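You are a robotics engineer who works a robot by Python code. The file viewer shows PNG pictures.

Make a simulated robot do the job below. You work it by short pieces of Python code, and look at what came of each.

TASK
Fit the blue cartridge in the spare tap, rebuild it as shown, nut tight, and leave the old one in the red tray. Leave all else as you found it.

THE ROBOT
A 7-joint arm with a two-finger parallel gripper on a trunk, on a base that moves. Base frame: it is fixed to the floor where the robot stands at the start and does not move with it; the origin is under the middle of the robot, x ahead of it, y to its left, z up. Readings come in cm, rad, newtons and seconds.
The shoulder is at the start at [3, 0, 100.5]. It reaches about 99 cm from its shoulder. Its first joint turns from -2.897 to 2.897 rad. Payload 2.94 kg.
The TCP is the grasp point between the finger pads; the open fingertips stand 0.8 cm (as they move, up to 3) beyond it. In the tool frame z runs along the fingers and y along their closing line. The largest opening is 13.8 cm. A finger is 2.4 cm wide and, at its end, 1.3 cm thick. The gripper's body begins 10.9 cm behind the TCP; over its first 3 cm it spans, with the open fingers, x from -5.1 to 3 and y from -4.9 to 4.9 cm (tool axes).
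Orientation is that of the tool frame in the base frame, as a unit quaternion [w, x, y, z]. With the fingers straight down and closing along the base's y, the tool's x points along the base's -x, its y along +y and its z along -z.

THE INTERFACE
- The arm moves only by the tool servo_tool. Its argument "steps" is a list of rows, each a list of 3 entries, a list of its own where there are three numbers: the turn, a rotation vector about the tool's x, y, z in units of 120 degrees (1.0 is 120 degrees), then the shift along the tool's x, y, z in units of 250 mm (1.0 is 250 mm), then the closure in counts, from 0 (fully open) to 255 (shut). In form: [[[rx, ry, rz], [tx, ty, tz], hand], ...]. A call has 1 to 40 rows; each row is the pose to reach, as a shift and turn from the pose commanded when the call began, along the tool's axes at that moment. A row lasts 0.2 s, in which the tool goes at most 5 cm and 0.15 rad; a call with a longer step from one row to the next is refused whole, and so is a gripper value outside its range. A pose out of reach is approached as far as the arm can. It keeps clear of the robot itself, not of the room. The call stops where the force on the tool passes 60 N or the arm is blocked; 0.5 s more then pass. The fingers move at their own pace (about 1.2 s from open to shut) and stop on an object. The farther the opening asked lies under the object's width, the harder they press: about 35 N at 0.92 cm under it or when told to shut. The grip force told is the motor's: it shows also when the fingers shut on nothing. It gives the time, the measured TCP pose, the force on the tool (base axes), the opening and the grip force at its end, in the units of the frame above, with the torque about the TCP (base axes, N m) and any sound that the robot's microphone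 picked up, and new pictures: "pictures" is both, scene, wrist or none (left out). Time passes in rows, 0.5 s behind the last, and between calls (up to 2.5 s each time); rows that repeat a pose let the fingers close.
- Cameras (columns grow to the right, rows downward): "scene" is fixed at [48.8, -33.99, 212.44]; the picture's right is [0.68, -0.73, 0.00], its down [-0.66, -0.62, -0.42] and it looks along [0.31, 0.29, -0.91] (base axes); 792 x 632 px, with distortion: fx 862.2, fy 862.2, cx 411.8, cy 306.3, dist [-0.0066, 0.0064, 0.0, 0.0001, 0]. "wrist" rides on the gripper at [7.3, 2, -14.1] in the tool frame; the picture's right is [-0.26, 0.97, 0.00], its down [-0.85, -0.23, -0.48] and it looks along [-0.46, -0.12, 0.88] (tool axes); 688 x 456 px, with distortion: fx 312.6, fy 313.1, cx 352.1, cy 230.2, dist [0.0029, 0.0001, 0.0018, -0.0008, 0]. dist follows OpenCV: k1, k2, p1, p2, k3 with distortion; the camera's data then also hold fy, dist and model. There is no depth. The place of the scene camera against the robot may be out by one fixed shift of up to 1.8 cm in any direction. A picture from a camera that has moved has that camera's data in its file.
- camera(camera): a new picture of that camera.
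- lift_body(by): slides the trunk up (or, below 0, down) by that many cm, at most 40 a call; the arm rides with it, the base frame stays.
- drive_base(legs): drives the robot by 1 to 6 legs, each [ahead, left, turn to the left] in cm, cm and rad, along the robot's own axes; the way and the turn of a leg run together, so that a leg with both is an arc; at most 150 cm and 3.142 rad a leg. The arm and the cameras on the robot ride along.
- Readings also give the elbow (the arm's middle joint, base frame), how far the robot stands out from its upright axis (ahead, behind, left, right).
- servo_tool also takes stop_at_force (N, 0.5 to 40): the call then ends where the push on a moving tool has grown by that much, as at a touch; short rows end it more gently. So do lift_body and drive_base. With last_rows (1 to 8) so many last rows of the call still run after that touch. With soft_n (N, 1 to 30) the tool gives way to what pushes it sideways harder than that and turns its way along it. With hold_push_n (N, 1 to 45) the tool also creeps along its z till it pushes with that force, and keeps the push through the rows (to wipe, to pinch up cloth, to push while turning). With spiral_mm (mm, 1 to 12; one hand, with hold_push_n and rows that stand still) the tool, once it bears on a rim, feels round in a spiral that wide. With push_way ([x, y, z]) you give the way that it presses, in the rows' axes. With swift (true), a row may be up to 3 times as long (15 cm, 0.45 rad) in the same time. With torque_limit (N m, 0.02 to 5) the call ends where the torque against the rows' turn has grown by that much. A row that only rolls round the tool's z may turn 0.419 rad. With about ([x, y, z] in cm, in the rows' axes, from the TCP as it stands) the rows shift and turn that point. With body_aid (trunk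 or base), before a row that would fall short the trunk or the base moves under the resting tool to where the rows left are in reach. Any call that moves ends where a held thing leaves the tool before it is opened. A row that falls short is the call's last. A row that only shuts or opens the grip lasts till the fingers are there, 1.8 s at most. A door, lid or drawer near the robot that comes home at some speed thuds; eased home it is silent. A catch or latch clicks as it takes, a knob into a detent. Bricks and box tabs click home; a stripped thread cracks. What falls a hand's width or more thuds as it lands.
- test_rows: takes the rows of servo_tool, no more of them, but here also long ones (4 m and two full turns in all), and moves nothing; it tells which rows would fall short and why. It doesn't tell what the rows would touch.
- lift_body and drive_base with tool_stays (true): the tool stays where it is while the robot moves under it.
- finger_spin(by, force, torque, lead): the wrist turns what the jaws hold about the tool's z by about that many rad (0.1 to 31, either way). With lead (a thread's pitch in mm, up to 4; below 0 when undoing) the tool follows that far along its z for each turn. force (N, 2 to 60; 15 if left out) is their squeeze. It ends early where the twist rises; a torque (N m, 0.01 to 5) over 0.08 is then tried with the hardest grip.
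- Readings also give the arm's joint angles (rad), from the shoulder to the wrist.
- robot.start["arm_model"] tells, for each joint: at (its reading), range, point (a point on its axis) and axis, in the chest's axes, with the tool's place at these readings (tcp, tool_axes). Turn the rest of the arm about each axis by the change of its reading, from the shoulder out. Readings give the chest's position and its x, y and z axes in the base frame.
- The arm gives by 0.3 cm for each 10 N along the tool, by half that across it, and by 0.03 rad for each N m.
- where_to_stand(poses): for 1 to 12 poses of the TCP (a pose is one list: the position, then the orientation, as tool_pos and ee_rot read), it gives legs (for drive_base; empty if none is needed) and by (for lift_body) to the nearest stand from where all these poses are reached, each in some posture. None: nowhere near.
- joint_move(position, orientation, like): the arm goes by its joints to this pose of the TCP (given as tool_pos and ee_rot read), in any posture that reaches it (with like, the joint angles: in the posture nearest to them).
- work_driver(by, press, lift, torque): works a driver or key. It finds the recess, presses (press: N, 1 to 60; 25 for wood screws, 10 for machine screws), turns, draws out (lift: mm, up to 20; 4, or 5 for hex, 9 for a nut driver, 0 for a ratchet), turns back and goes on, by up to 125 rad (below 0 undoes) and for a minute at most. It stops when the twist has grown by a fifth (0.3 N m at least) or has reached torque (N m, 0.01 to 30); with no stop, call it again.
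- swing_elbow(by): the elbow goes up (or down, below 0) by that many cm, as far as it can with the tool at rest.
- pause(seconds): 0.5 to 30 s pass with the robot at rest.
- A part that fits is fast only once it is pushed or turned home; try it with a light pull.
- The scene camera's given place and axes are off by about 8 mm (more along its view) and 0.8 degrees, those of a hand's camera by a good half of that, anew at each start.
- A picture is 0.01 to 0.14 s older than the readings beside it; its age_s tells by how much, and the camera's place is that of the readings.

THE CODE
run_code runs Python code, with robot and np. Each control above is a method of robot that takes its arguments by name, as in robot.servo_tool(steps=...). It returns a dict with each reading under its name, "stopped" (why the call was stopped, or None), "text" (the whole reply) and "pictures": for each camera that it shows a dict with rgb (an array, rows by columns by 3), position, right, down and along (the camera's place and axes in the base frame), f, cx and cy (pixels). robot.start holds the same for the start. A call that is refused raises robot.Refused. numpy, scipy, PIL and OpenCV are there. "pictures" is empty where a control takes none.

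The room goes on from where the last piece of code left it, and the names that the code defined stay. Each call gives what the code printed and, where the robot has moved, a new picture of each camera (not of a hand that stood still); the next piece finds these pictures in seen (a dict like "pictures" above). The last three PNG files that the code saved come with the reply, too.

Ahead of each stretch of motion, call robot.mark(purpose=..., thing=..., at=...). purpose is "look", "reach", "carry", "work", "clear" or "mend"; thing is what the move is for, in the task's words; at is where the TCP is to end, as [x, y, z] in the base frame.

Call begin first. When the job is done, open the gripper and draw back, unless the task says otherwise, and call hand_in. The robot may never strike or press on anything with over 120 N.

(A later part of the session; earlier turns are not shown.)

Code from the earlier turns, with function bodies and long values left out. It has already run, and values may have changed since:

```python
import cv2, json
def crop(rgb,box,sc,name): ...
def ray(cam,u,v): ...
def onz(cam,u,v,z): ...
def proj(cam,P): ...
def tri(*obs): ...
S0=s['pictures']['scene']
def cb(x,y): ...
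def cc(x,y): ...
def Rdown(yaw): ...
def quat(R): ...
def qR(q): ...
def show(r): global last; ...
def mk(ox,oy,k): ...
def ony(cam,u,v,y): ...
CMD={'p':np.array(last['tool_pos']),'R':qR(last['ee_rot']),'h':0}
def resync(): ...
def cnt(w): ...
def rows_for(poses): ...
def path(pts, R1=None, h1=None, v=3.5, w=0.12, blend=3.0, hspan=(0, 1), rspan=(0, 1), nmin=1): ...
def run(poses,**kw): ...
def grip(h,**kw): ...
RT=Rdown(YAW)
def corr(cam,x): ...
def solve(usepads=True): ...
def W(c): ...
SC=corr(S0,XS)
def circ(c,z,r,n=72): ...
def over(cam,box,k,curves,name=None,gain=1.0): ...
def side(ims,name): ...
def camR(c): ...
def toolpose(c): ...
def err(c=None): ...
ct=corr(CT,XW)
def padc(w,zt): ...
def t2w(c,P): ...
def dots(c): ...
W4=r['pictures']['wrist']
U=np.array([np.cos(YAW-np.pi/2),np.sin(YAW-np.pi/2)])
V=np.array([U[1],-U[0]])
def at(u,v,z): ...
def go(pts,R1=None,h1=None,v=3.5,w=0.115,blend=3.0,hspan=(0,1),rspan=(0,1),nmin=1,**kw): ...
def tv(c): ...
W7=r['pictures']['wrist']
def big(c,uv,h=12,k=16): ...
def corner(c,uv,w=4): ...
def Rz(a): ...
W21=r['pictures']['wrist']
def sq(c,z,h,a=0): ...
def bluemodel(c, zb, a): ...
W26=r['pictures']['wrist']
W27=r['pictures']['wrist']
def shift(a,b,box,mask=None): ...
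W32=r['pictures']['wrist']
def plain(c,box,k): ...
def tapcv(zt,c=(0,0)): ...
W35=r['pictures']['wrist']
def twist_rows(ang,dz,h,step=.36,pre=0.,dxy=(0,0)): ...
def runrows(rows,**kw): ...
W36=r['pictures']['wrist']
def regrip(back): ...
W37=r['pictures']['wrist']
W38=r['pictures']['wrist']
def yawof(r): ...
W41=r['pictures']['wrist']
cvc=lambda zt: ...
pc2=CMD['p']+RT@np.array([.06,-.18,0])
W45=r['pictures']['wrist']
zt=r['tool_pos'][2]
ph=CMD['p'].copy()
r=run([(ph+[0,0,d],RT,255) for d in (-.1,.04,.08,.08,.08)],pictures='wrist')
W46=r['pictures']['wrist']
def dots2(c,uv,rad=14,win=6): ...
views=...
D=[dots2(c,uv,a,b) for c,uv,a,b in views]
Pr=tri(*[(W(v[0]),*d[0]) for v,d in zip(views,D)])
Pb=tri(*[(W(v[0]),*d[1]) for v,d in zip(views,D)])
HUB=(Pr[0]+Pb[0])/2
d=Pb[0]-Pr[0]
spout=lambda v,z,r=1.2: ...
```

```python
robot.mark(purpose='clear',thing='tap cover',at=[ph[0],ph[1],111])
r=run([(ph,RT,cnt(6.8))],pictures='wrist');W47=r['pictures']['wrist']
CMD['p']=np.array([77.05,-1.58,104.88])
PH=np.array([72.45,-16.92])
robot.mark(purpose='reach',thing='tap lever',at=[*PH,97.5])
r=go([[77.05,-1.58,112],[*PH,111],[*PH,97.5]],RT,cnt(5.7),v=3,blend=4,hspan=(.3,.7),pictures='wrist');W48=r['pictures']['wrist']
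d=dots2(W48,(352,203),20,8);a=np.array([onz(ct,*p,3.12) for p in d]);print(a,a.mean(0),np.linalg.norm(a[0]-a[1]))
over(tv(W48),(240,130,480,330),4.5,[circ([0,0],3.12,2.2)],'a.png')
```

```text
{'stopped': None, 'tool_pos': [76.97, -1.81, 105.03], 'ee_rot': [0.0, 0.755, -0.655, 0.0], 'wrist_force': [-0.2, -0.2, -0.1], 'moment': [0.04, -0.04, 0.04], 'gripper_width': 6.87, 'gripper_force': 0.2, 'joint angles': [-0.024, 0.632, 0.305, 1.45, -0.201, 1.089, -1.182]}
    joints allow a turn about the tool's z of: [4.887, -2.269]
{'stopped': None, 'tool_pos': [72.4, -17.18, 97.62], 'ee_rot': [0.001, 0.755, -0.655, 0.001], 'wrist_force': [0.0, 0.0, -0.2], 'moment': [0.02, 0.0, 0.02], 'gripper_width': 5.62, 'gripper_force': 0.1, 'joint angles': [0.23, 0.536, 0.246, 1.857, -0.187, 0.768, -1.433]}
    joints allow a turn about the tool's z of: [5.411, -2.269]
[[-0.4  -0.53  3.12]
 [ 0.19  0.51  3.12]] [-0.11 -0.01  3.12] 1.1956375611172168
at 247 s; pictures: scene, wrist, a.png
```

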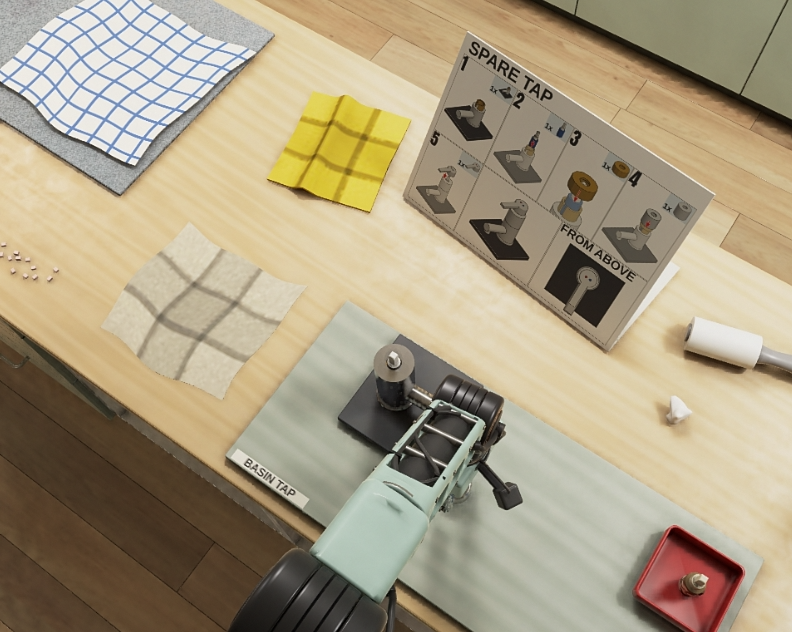

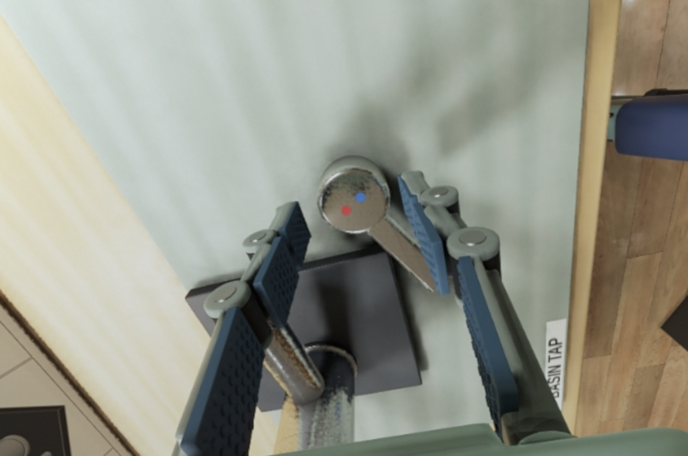

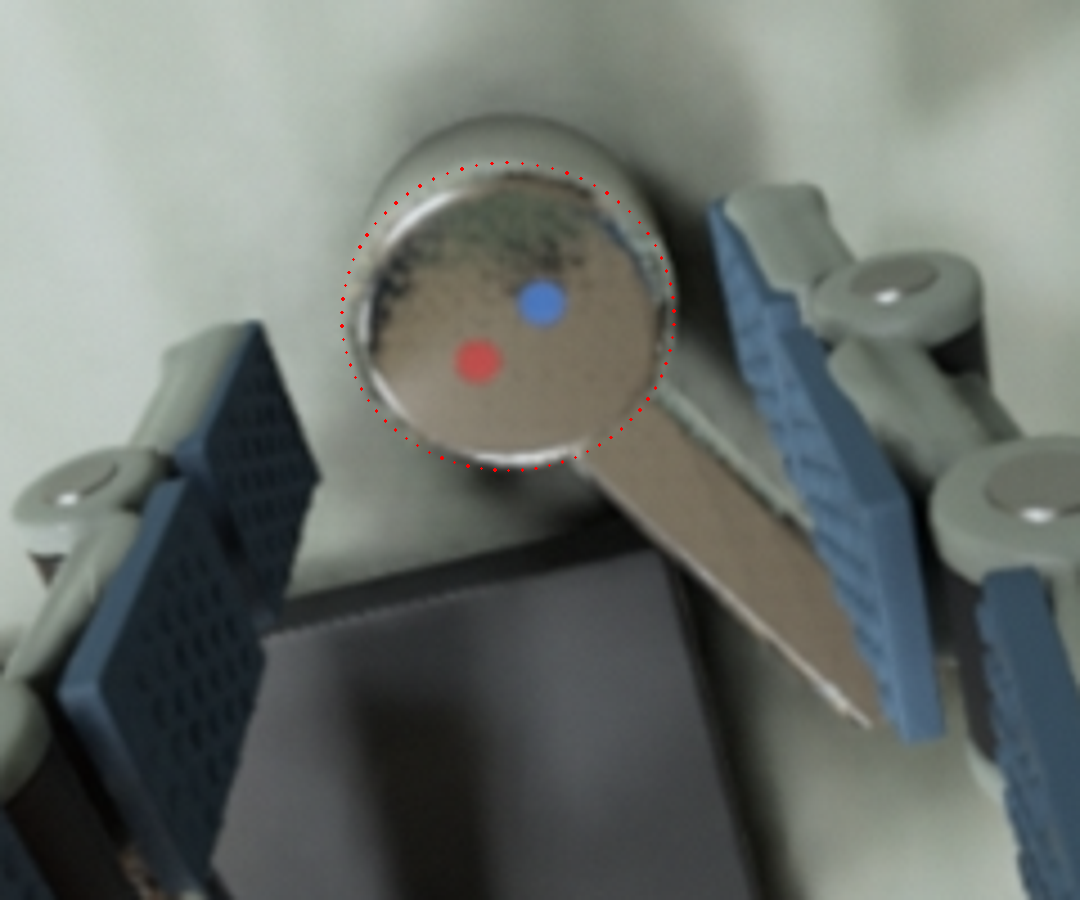

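```python
pl=CMD['p']+RT@np.array([-.12,-.01,0]);pl[2]=94.35
robot.mark(purpose='reach',thing='tap lever',at=pl.tolist())
r=go([pl],v=.6,stop_at_force=5,pictures='wrist');W49=r['pictures']['wrist']
def inhand(c):
    d=dots2(c,(352,228),24,9)
    a=np.array([onz(ct,*p,0) for p in d]);L=np.linalg.norm(a[0]-a[1]);z=(1.2043-L)/1.2043*(-14.1)
    a=np.array([onz(ct,*p,z) for p in d]);e=a[1]-a[0]
    print('dots',d.ravel(),'centre',a.mean(0),'red->blue deg',round(np.degrees(np.arctan2(e[1],e[0])),2));return a.mean(0),np.degrees(np.arctan2(e[1],e[0]))
inhand(W4);inhand(W49)
if not r['stopped']:
    r=grip(255,pictures='wrist');W50=r['pictures']['wrist'];inhand(W50)
    over(tv(W50),(260,140,460,320),5,[circ([0,0],0,2.2),circ([0,0],2.85,2.25)],'a.png')
```

```text
{'stopped': None, 'tool_pos': [72.49, -16.89, 94.23], 'ee_rot': [0.001, 0.755, -0.656, 0.001], 'wrist_force': [-0.7, 0.1, -0.1], 'moment': [0.05, -0.04, -0.02], 'gripper_width': 5.62, 'gripper_force': 0.0, 'joint angles': [0.215, 0.595, 0.23, 1.869, -0.208, 0.696, -1.412]}
    joints allow a turn about the tool's z of: [5.411, -2.269]
dots [364.21 225.14 341.5  230.73] centre [-0.11 -0.01 -0.02] red->blue deg -90.25
dots [344.06 233.2  360.9  218.4 ] centre [ 0. -0.  0.] red->blue deg 60.61
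{'stopped': None, 'tool_pos': [72.51, -16.85, 94.27], 'ee_rot': [0.001, 0.755, -0.656, 0.001], 'wrist_force': [-0.1, -0.6, -0.1], 'moment': [0.02, 0.01, 0.02], 'gripper_width': 4.47, 'gripper_force': 34.7, 'joint angles': [0.213, 0.597, 0.232, 1.868, -0.208, 0.7, -1.412]}
    mean force: [-0.11, -0.25, 0.28] | joints allow a turn about the tool's z of: [5.411, -2.269]
dots [343.76 232.3  360.42 217.3 ] centre [ 0.07 -0.01 -0.01] red->blue deg 59.98
at 250 s; pictures: scene, wrist, a.png
```

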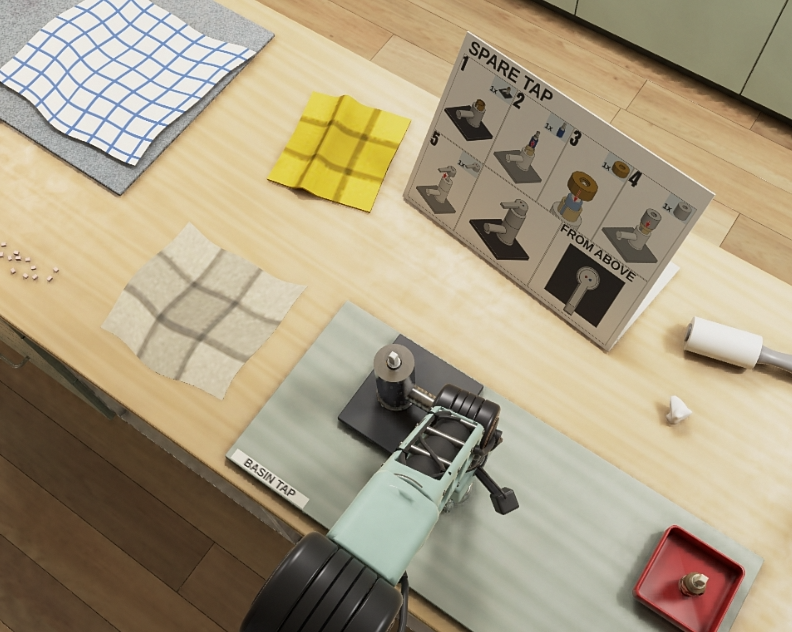

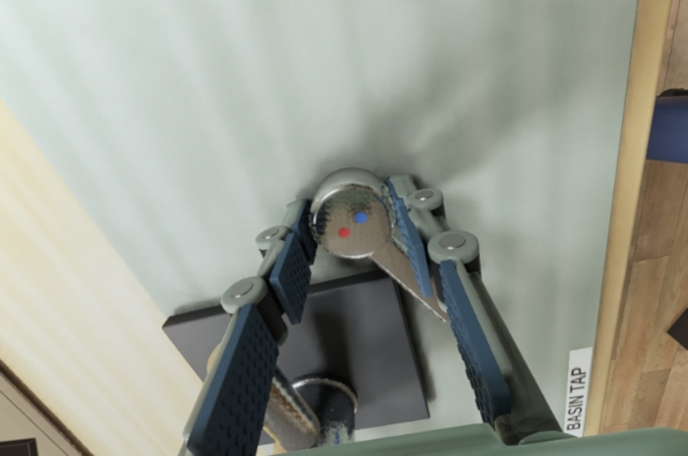

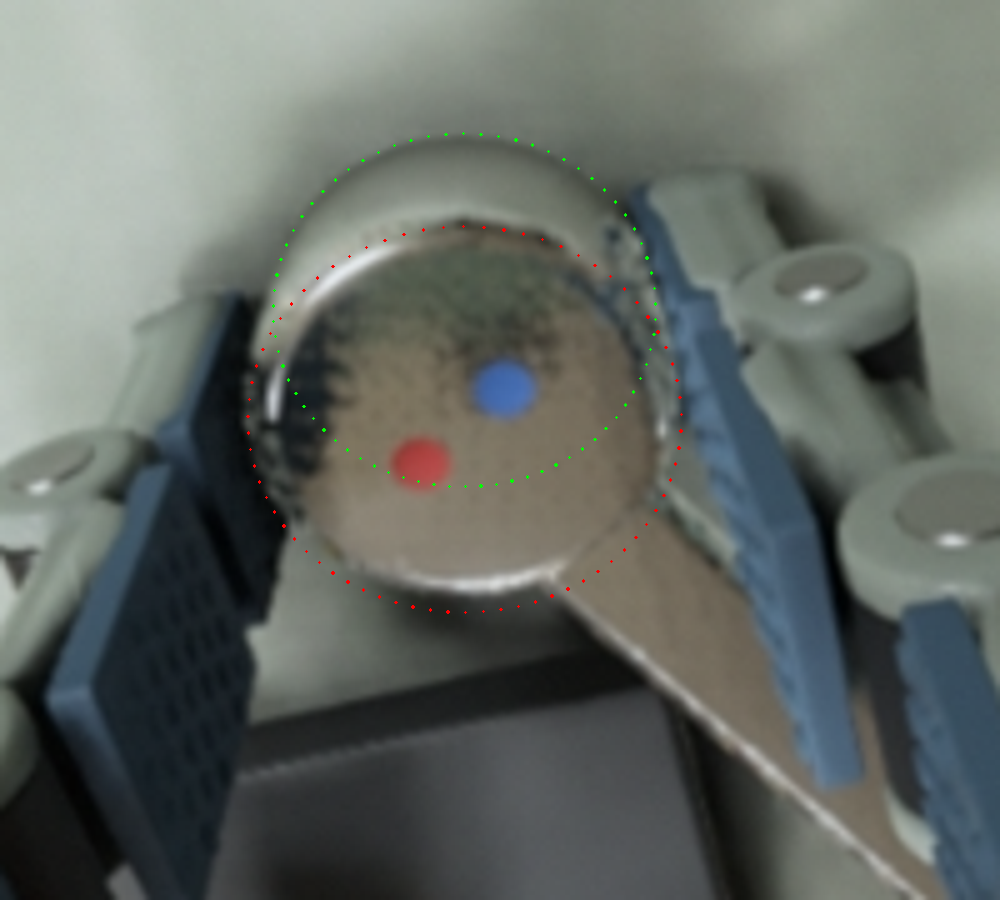

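```python
TH=np.radians(209.3);RL=RT@Rz(TH)
robot.mark(purpose='carry',thing='tap lever',at=[77.05,-1.58,111])
r=go([[pl[0],pl[1],102.5]],v=1.5,pictures='wrist');W51=r['pictures']['wrist'];cL,aL=inhand(W51)
tgt=np.array([77.05,-1.58,0])-RL@np.array([.03,0,0])
P_=path([[pl[0],pl[1],112],[tgt[0],tgt[1],112],[tgt[0],tgt[1],111]],nmin=36,blend=4)
T=np.linspace(0,1,401);vel=np.minimum(1,np.minimum(T,1-T)/.15+.02);Sx=np.cumsum(vel);Sx=(Sx-Sx[0])/(Sx[-1]-Sx[0])
rows=[[[0,0,TH*np.interp(min(1,(k+1)/(len(P_)-2)),T,Sx)/np.radians(120)],(RT.T@(p-CMD['p'])/25).tolist(),255] for k,(p,_,_) in enumerate(P_)]
print(len(rows),np.max(np.diff([q[0][2] for q in rows]))*np.radians(120),robot.test_rows(steps=rows)['text'])
assert abs(aL-60)<1 and np.abs(cL[:2]).max()<.2
r=runrows(rows,pictures='both');W52=r['pictures']['wrist'];S52=r['pictures']['scene'];inhand(W52)
cvl=lambda zt:[circ([0,0],2.85,2.25),circ([0,0],zt-104.75,2.74),circ([0,0],zt-92.8,2.95)]
side([over(tv(W52),(295,100,415,280),6,cvl(111)),over(tv(W49),(295,100,415,280),6,cvl(111)[:1])],'a.png')
crop(S52['rgb'],(350,310,470,420),8,'b.png')
```

```text
{'stopped': None, 'tool_pos': [72.5, -17.0, 102.61], 'ee_rot': [0.002, 0.755, -0.655, 0.002], 'wrist_force': [-0.4, 0.1, -0.8], 'moment': [-0.02, 0.03, 0.02], 'gripper_width': 4.47, 'gripper_force': 34.2, 'joint angles': [0.246, 0.452, 0.272, 1.819, -0.157, 0.89, -1.452]}
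    joints allow a turn about the tool's z of: [5.411, -2.269]
dots [343.78 232.32 360.42 217.31] centre [ 0.07 -0.01 -0.02] red->blue deg 59.92
36 0.12552428003455082 every row is in reach
{'stopped': None, 'tool_pos': [77.0, -1.74, 111.09], 'ee_rot': [-0.001, 0.826, 0.564, -0.001], 'wrist_force': [0.1, -0.8, -0.7], 'moment': [0.04, 0.0, 0.02], 'gripper_width': 4.47, 'gripper_force': 34.7, 'joint angles': [-0.443, 0.574, -0.326, 1.363, 0.185, 1.234, 2.208]}
    joints allow a turn about the tool's z of: [1.222, -5.934]
dots [343.73 232.35 360.31 217.22] centre [ 0.05 -0.01  0.02] red->blue deg 59.6
at 259 s; pictures: scene, wrist, a.png, b.png
```

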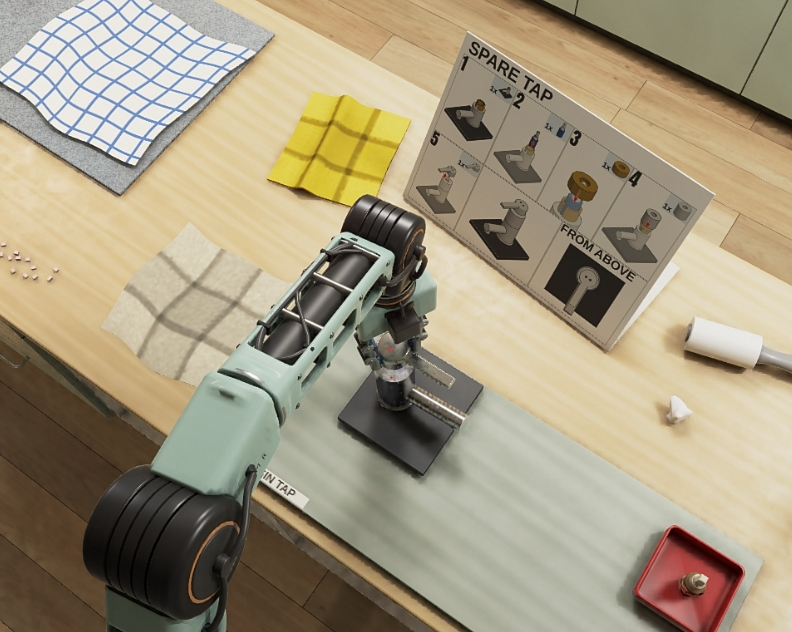

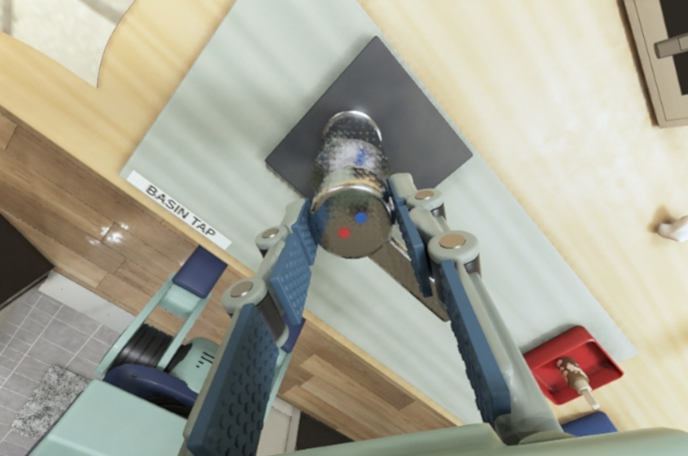

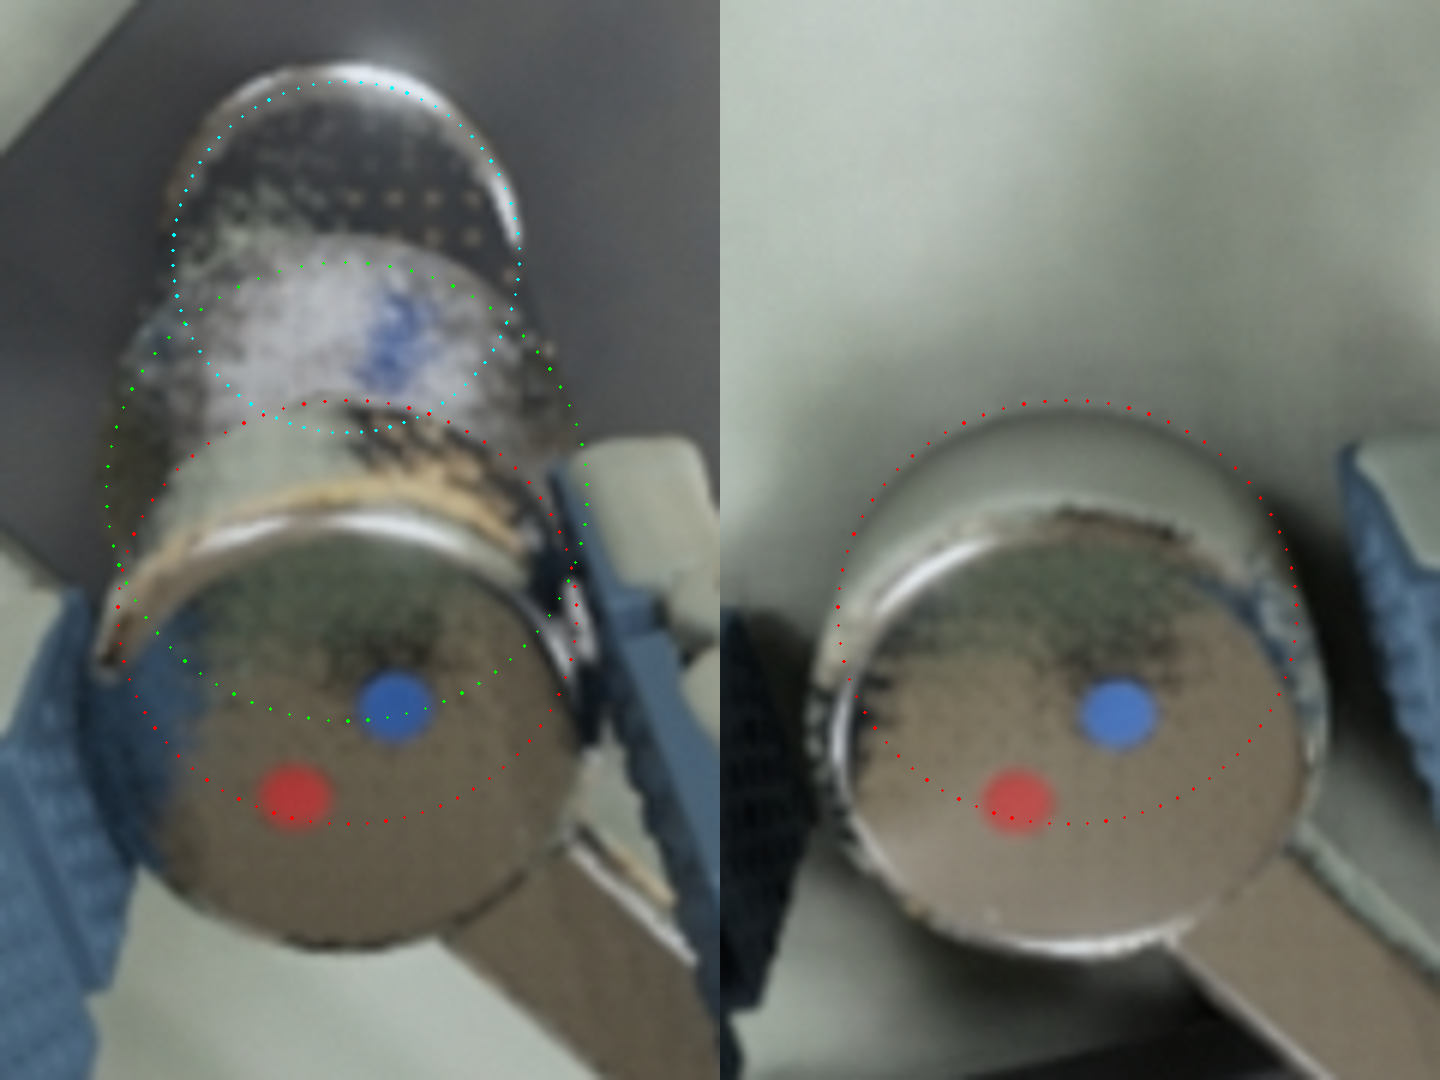

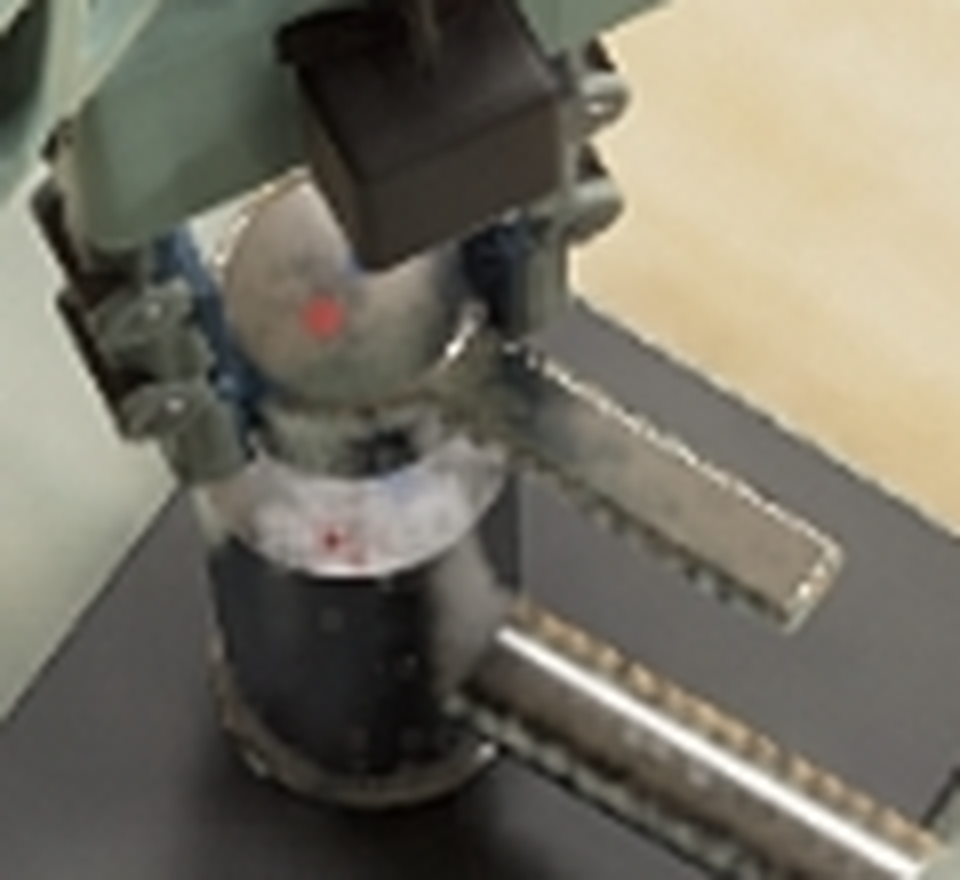

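```python
def edgefit(c,P0,P1,n=25,h=4):
    g=cv2.GaussianBlur(cv2.cvtColor(c['rgb'],cv2.COLOR_RGB2GRAY).astype(np.float32),(0,0),.6)
    from scipy.ndimage import map_coordinates
    P0,P1=np.array(P0,float),np.array(P1,float);t=(P1-P0)/np.linalg.norm(P1-P0);nn=np.array([-t[1],t[0]]);S=np.linspace(-h,h,81);pts=[]
    for a in np.linspace(0,1,n):
        p=P0+a*(P1-P0);q=p+S[:,None]*nn;v=map_coordinates(g,[q[:,1],q[:,0]],order=3);d=np.abs(np.gradient(v));w=np.clip(d-.6*d.max(),0,None);pts.append(p+nn*(S*w).sum()/w.sum())
    return np.array(pts)
def plateframe(c,zt,segs):
    L=[]
    for a,b in segs:
        P=np.array([onz(ct,*p,zt-92.6)[:2] for p in edgefit(c,a,b)]);m=P.mean(0);u=np.linalg.svd(P-m)[2][0];L.append((m,u))
    t=np.linalg.solve(np.c_[L[0][1],-L[1][1]],L[1][0]-L[0][0]);X=L[0][0]+t[0]*L[0][1]
    e=[(m-X)/np.linalg.norm(m-X) for m,u in L];print(X,[round(np.degrees(np.arctan2(q[1],q[0])),2) for q in e]);return X,e
for c,zt in ((W36,105.25),(W37,105.0)):
    X,e=plateframe(c,zt,[((258,174),(373,42)),((389,43),(488,164))])
    uv=(295+(346 if c is W36 else 344)/6-.5,125+(722 if c is W36 else 733)/6-.5)
    st=onz(ct,*uv,zt-107.2)[:2];k=np.linalg.solve(np.array(e).T,st-X);print('stem',st,k)
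X,e=plateframe(W52,111.05,[((272,153),(370,43)),((383,44),(466,147))])
off=X+np.array(e).T@k;print('stem now',off)
side([over(tv(W52),(295,100,415,230),6,[circ(off,111.05-104.75,2.74),circ(off,111.05-92.8,2.95)]),over(tv(W52),(295,100,415,230),6,[])],'a.png')
```

```text
[8.45 4.38] [np.float64(-120.34), np.float64(149.68)]
stem [ 0.05 -0.  ] [8.02 5.03]
[8.52 4.41] [np.float64(-120.34), np.float64(149.68)]
stem [ 0.11 -0.  ] [8.05 5.03]
[8.67 4.52] [np.float64(-119.46), np.float64(150.58)]
stem now [ 0.33 -0.02]
at 259 s; pictures: a.png
```

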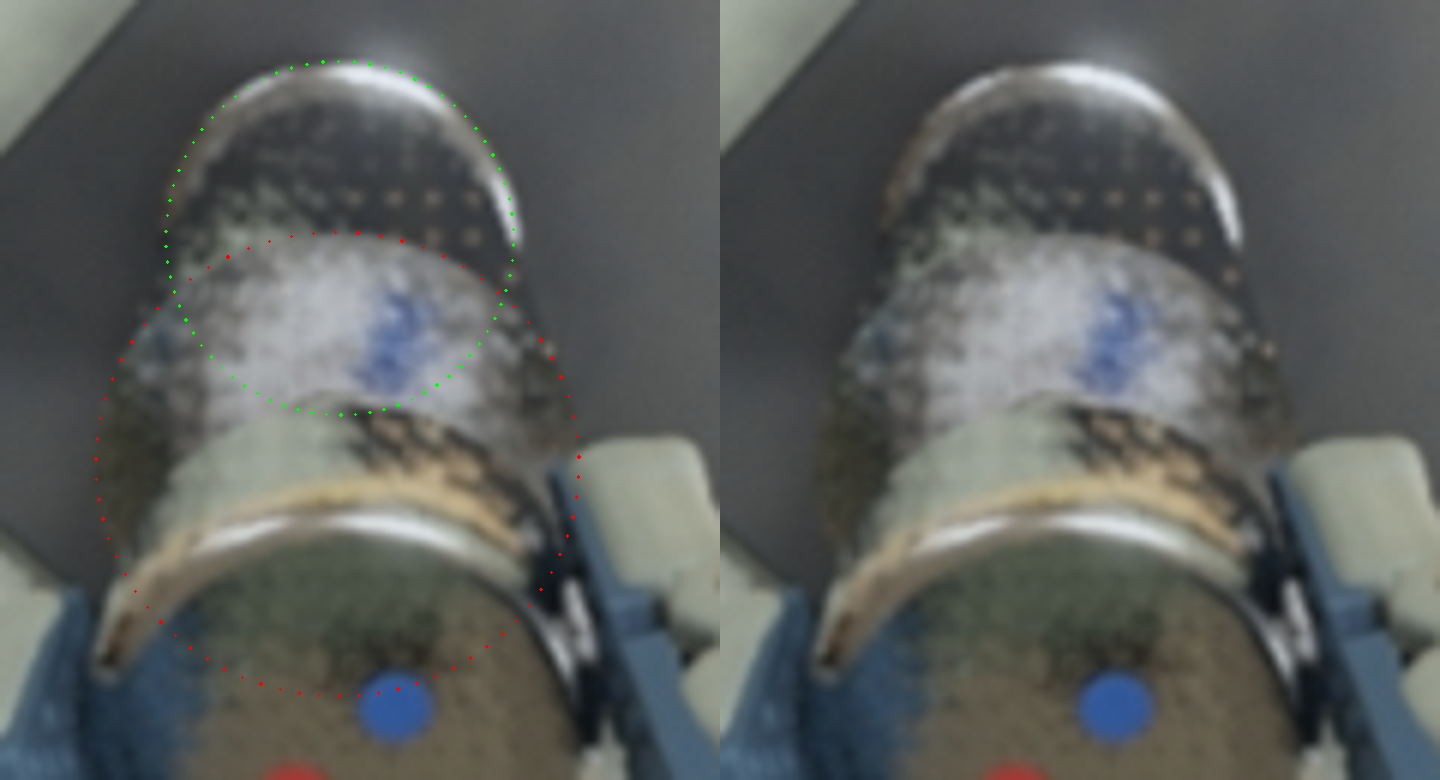

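```python
pv=CMD['p']+CMD['R']@np.array([.27,0,0]);RL2=CMD['R']@Rz(np.radians(.2))
robot.mark(purpose='carry',thing='tap lever',at=[pv[0],pv[1],108.25])
r=go([[pv[0],pv[1],110.7],[pv[0],pv[1],107.6]],RL2,v=.25,blend=.15,rspan=(0,.2),stop_at_force=6,pictures='both');W53=r['pictures']['wrist'];S53=r['pictures']['scene'];inhand(W53)
zt=r['tool_pos'][2]
over(tv(W53),(295,100,415,280),6,[circ([.06,0],zt-104.75,2.74),circ([.06,0],zt-92.8,2.95)],'a.png')
side([plain(S53,(365,325,470,420),7),plain(S0,(365,325,470,420),7)],'b.png')
```

```text
{'stopped': "stopped in row 17: the force on the tool changed by as much as was asked; the commanded pose now lies on the row's line, as far along as the tool got", 'tool_pos': [77.0, -1.42, 108.29], 'ee_rot': [0.0, 0.826, 0.564, 0.0], 'wrist_force': [-0.2, 0.3, -0.3], 'moment': [0.03, 0.01, 0.03], 'gripper_width': 4.47, 'gripper_force': 34.5, 'joint angles': [-0.443, 0.604, -0.319, 1.4, 0.195, 1.169, 2.203]}
    joints allow a turn about the tool's z of: [1.222, -5.934] | stopped in row 17: the force on the tool changed by as much as was asked; the commanded pose now lies on the row's line, as far along as the tool got
dots [343.75 232.39 360.32 217.23] centre [ 0.05 -0.01  0.03] red->blue deg 59.49
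at 263 s; pictures: scene, wrist, a.png, b.png
```

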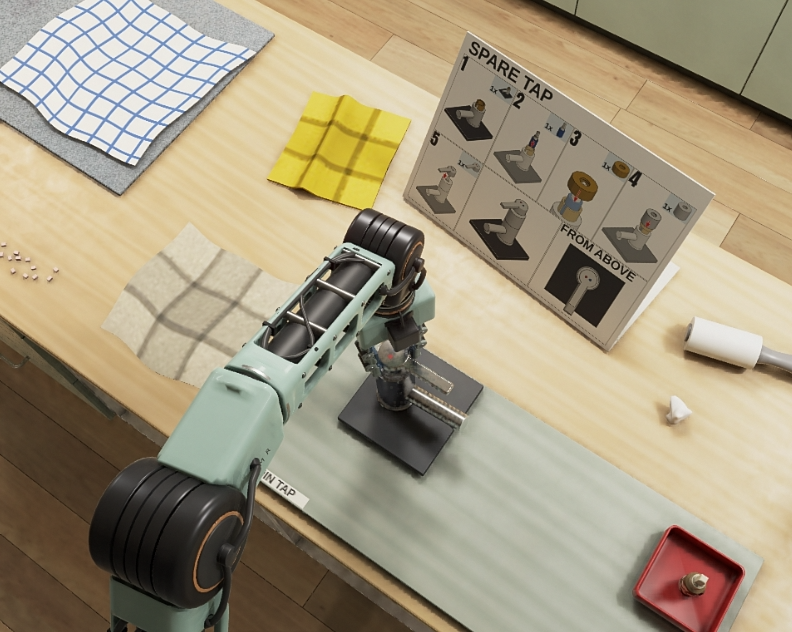

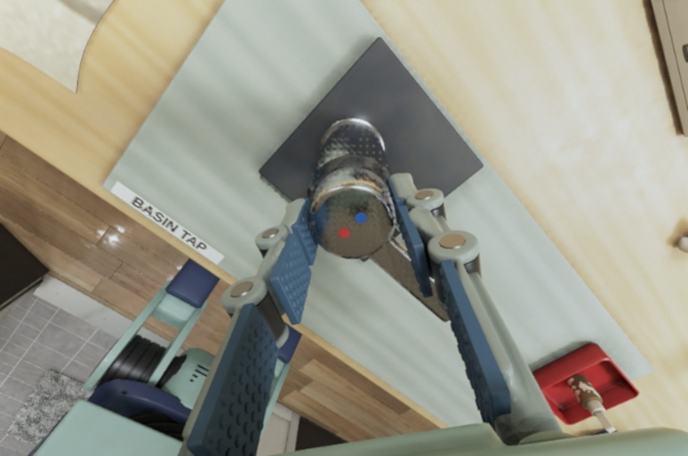

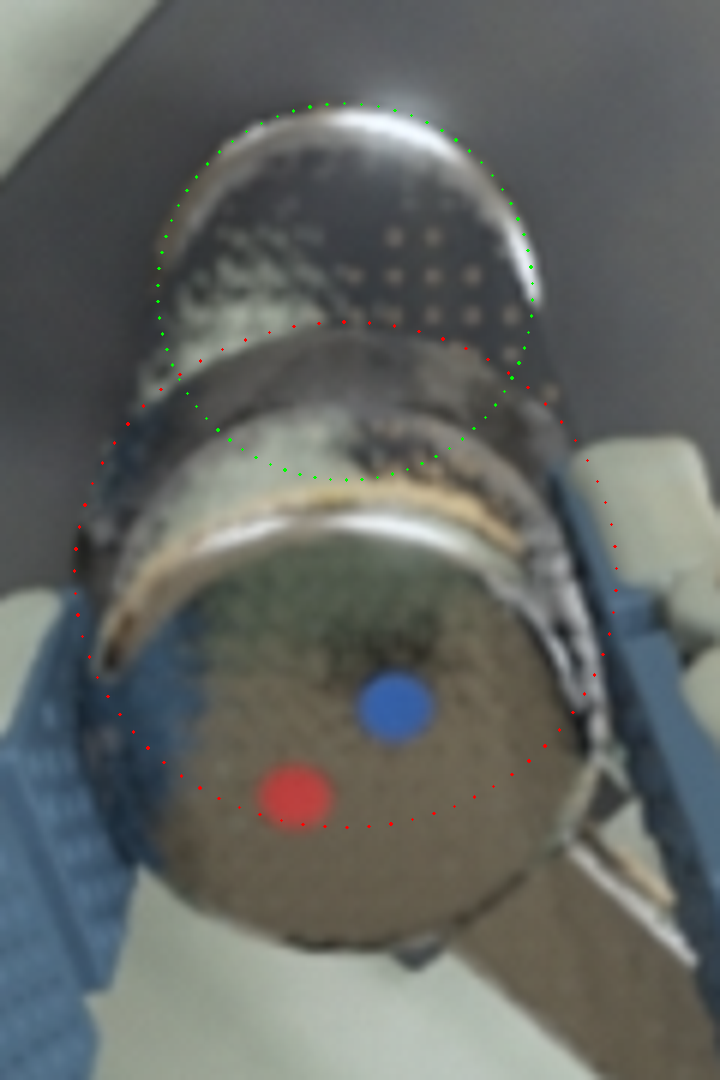

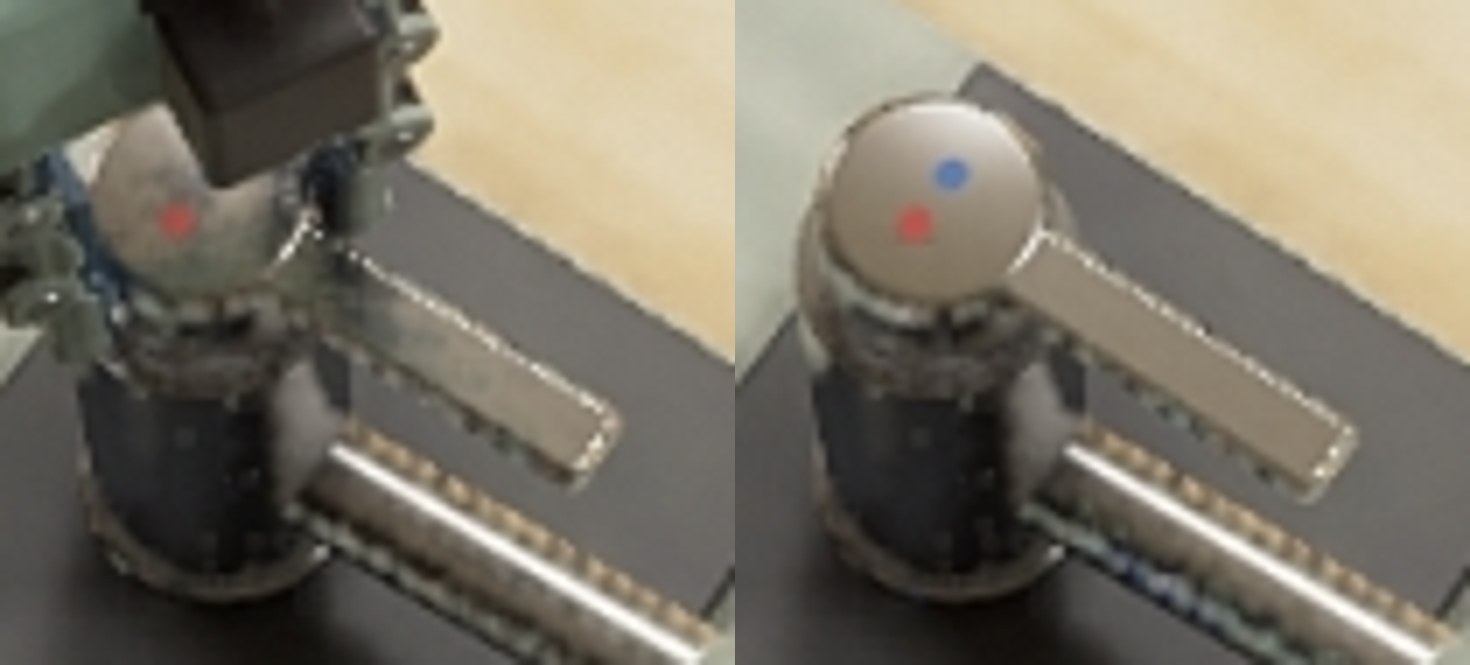

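```python
ph=CMD['p'].copy();Rh=CMD['R']
robot.mark(purpose='work',thing='tap lever',at=ph.tolist())
r=run([(ph+[0,0,-d],Rh,255) for d in (.15,.3,.45,.6,.6,.6)],pictures='both');W54=r['pictures']['wrist'];S54=r['pictures']['scene'];inhand(W54)
side([plain(S54,(365,325,470,420),7),plain(S0,(365,325,470,420),7)],'b.png')
for b in [(438,378,458,398),(386,352,395,362)]: print(shift(S54,S0,b),shift(S53,S0,b))
```

```text
{'stopped': None, 'tool_pos': [76.99, -1.43, 108.28], 'ee_rot': [0.001, 0.825, 0.565, 0.002], 'wrist_force': [-0.6, -0.6, 10.7], 'moment': [0.03, 0.02, -0.02], 'gripper_width': 4.47, 'gripper_force': 34.7, 'joint angles': [-0.443, 0.604, -0.319, 1.403, 0.197, 1.162, 2.201]}
    mean force: [-0.65, 0.0, 11.67] | joints allow a turn about the tool's z of: [1.222, -5.934]
dots [343.73 232.42 360.3  217.26] centre [ 0.05 -0.02  0.03] red->blue deg 59.52
(array([-0.06, -1.61]), 0.953) (array([-0.09, -1.76]), 0.95)
(array([2.69, 4.  ]), 0.888) (array([2.58, 3.9 ]), 0.876)
at 264 s; pictures: scene, wrist, b.png
```

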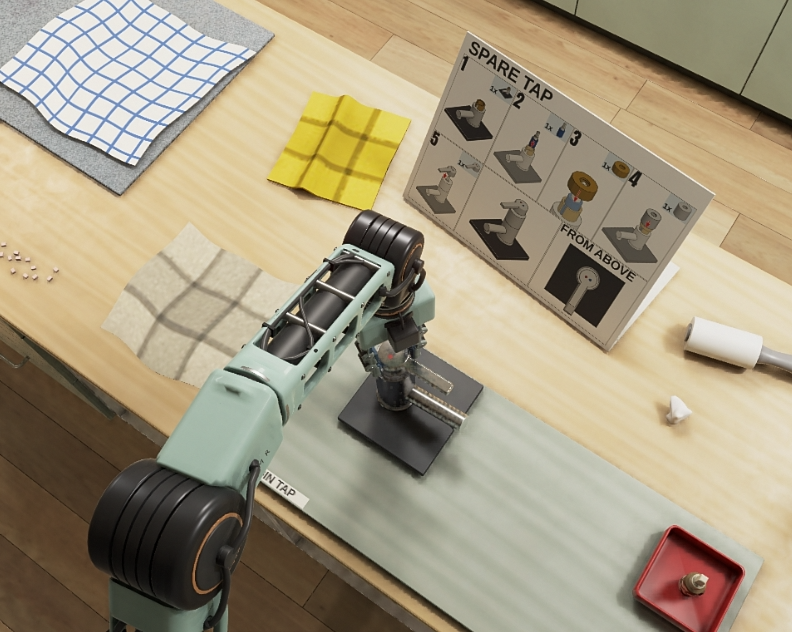

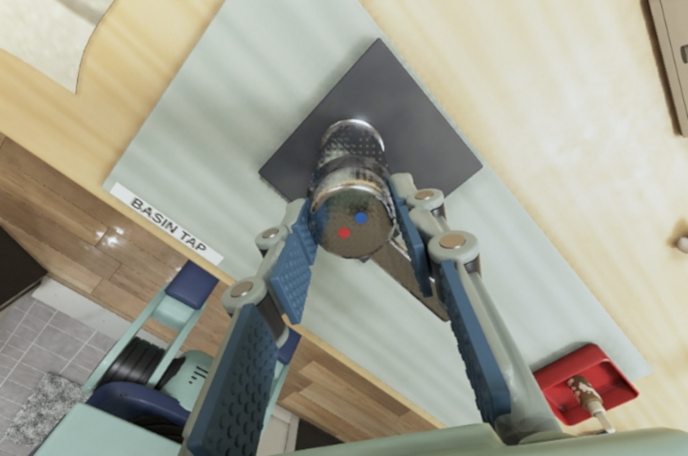

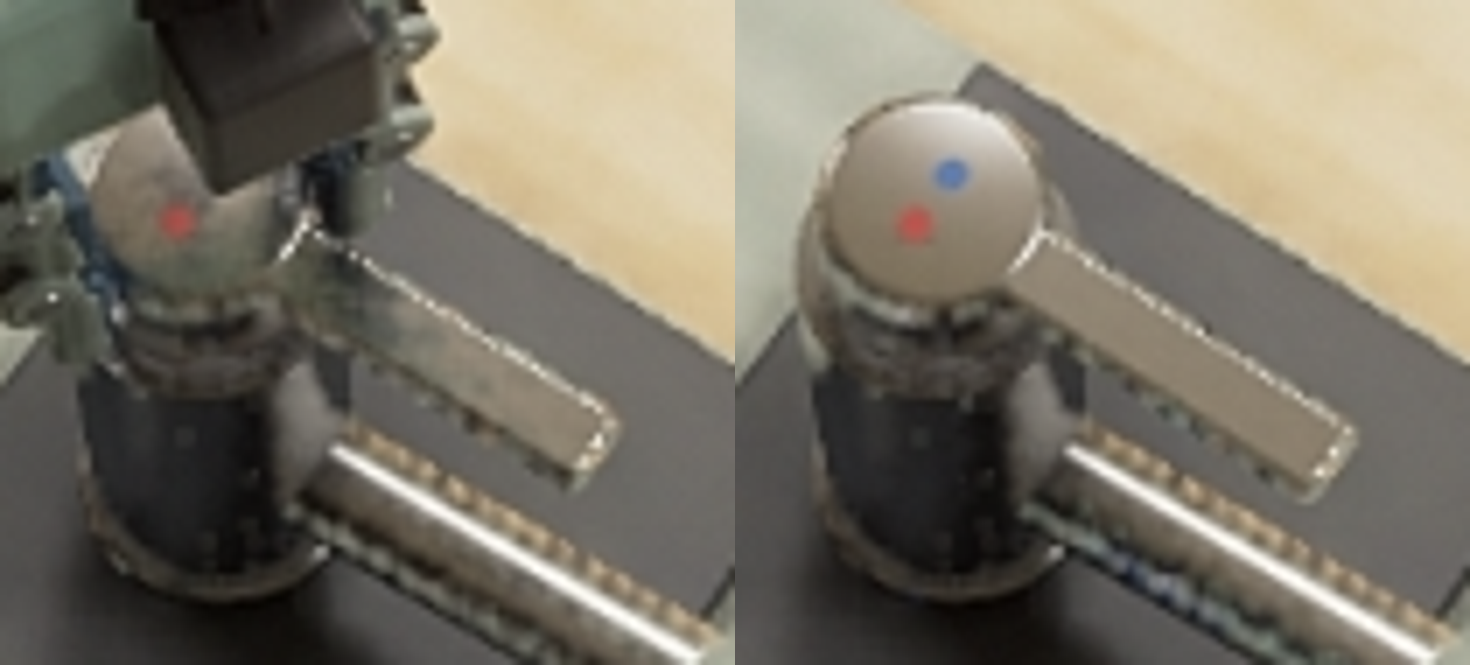

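```python
robot.mark(purpose='work',thing='tap lever',at=ph.tolist())
r=run([(ph+[0,0,d],Rh,255) for d in (-.3,0,.12,.14,.14,.14)],pictures='both');W55=r['pictures']['wrist'];S55=r['pictures']['scene'];inhand(W55)
print(shift(W55,W54,(365,30,395,55)),shift(W55,W53,(365,30,395,55)),shift(S55,S53,(438,378,458,398)))
```

```text
{'stopped': None, 'tool_pos': [77.0, -1.42, 108.34], 'ee_rot': [0.0, 0.825, 0.565, -0.001], 'wrist_force': [0.7, -1.1, -1.0], 'moment': [0.01, 0.01, -0.01], 'gripper_width': 4.47, 'gripper_force': 34.5, 'joint angles': [-0.443, 0.602, -0.319, 1.4, 0.195, 1.171, 2.203]}
    mean force: [-0.21, 0.21, -0.98] | joints allow a turn about the tool's z of: [1.222, -5.934]
dots [343.76 232.41 360.31 217.26] centre [ 0.06 -0.01  0.01] red->blue deg 59.49
(array([ 0.49, -1.06]), 0.999) (array([ 0.04, -0.01]), 1.0) (array([-0.27, -0.26]), 0.952)
at 266 s; pictures: scene, wrist
```

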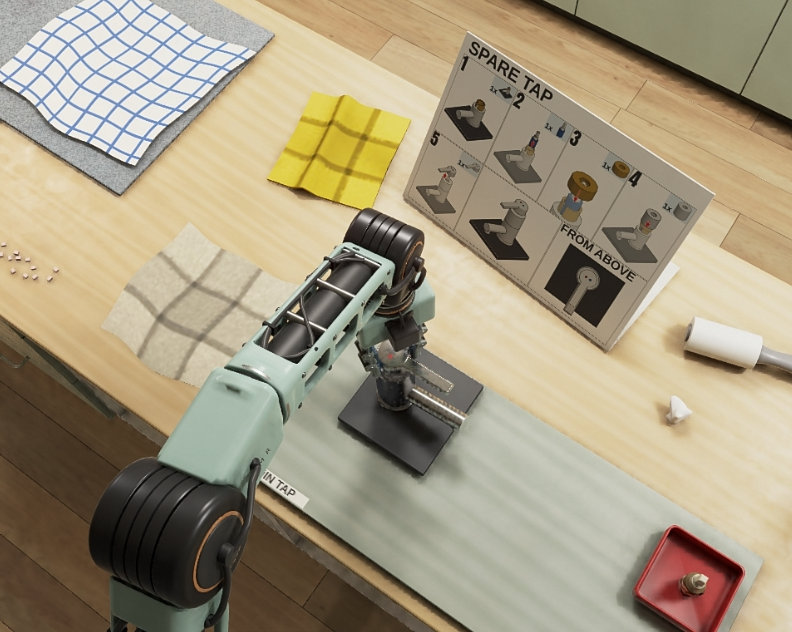

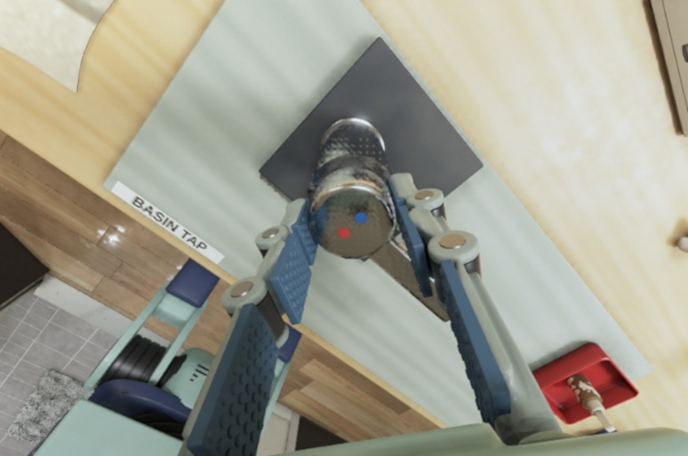

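```python
robot.mark(purpose='work',thing='tap lever',at=ph.tolist())
r=run([(ph+[0,0,-d],Rh,255) for d in (.1,.35,.6,.85,1.1,1.3,1.3,1.3)],pictures='both');W56=r['pictures']['wrist'];S56=r['pictures']['scene'];inhand(W56)
def reddot(c):
    a=c['rgb'].astype(float);m=np.clip(a[...,0]-(a[...,1]+a[...,2])/2-35,0,45)[350:363,384:397];yy,xx=np.mgrid[350:363,384:397];return np.array([(m*xx).sum(),(m*yy).sum()])/m.sum()
print([reddot(c) for c in (S0,S53,S54,S55,S56)])
print(proj(SC,[[76.48,-1.86,108.1],[76.48,-1.86,108.3]]))
```

```text
{'stopped': None, 'tool_pos': [77.05, -1.37, 107.97], 'ee_rot': [0.001, 0.825, 0.565, 0.005], 'wrist_force': [-1.1, -0.3, 17.5], 'moment': [-0.01, 0.06, 0.0], 'gripper_width': 4.47, 'gripper_force': 34.6, 'joint angles': [-0.443, 0.607, -0.319, 1.407, 0.199, 1.154, 2.201]}
    mean force: [-2.0, -0.17, 18.41] | joints allow a turn about the tool's z of: [1.222, -5.934]
dots [343.8  235.46 360.67 220.33] centre [-0.24 -0.08  0.25] red->blue deg 59.9
[array([390.28, 356.51]), array([389.85, 356.08]), array([389.87, 356.15]), array([389.86, 356.  ]), array([389.97, 356.03])]
[[390.17 356.35]
 [390.11 355.78]]
at 267 s; pictures: scene, wrist
```

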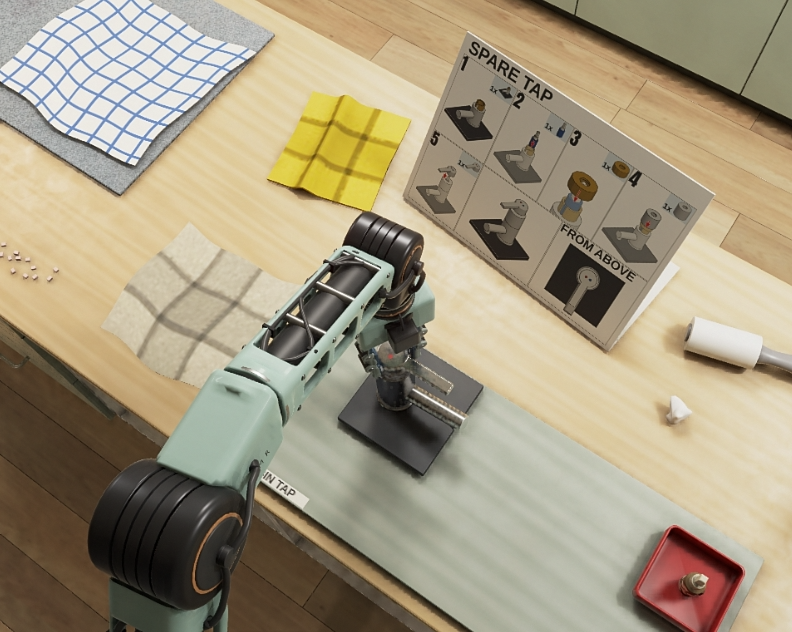

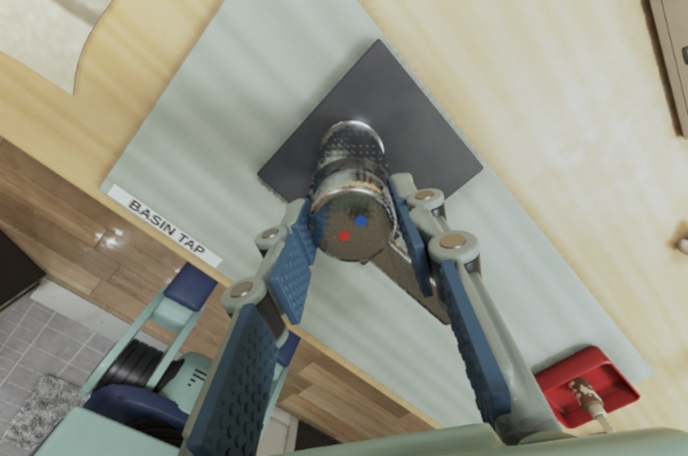

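```python
robot.mark(purpose='clear',thing='tap lever',at=[62,-14,120])
r=run([(ph+[0,0,-.8],Rh,255),(ph+[0,0,-.42],Rh,255),(ph+[0,0,-.38],Rh,cnt(6.5)),(ph+[0,0,-.3],Rh,cnt(7)),(ph+[0,0,-.2],Rh,cnt(7))],pictures='wrist');W57=r['pictures']['wrist'];inhand(W57)
assert r['gripper_width']>6
r=go([[ph[0],ph[1],117],[58,-3,122]],Rdown(np.radians(-60)),0,v=3,blend=4,hspan=(.25,.9),rspan=(.3,1),pictures='both');W58=r['pictures']['wrist'];S58=r['pictures']['scene']
side([plain(S58,(330,320,495,490),4.5),plain(S0,(330,320,495,490),4.5)],'b.png');print(reddot(S58),reddot(S0))
```

```text
{'stopped': None, 'tool_pos': [77.03, -1.38, 107.99], 'ee_rot': [0.0, 0.826, 0.564, 0.002], 'wrist_force': [0.1, -1.7, -0.2], 'moment': [-0.01, 0.01, 0.01], 'gripper_width': 7.0, 'gripper_force': 0.1, 'joint angles': [-0.445, 0.602, -0.319, 1.41, 0.197, 1.155, 2.201]}
    joints allow a turn about the tool's z of: [1.222, -5.934]
dots [344.74 235.61 361.83 220.83] centre [-0.23 -0.03  0.18] red->blue deg 60.91
{'stopped': None, 'tool_pos': [58.04, -3.04, 122.03], 'ee_rot': [0.003, 0.501, 0.866, 0.002], 'wrist_force': [0.4, 0.5, 0.1], 'moment': [0.0, 0.0, -0.01], 'gripper_width': 13.75, 'gripper_force': 0.0, 'joint angles': [-0.567, 0.002, -0.18, 1.813, -0.003, 1.319, 1.599]}
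    joints allow a turn about the tool's z of: [1.396, -4.538]
[390.19 356.13] [390.28 356.51]
at 272 s; pictures: scene, wrist, b.png
```

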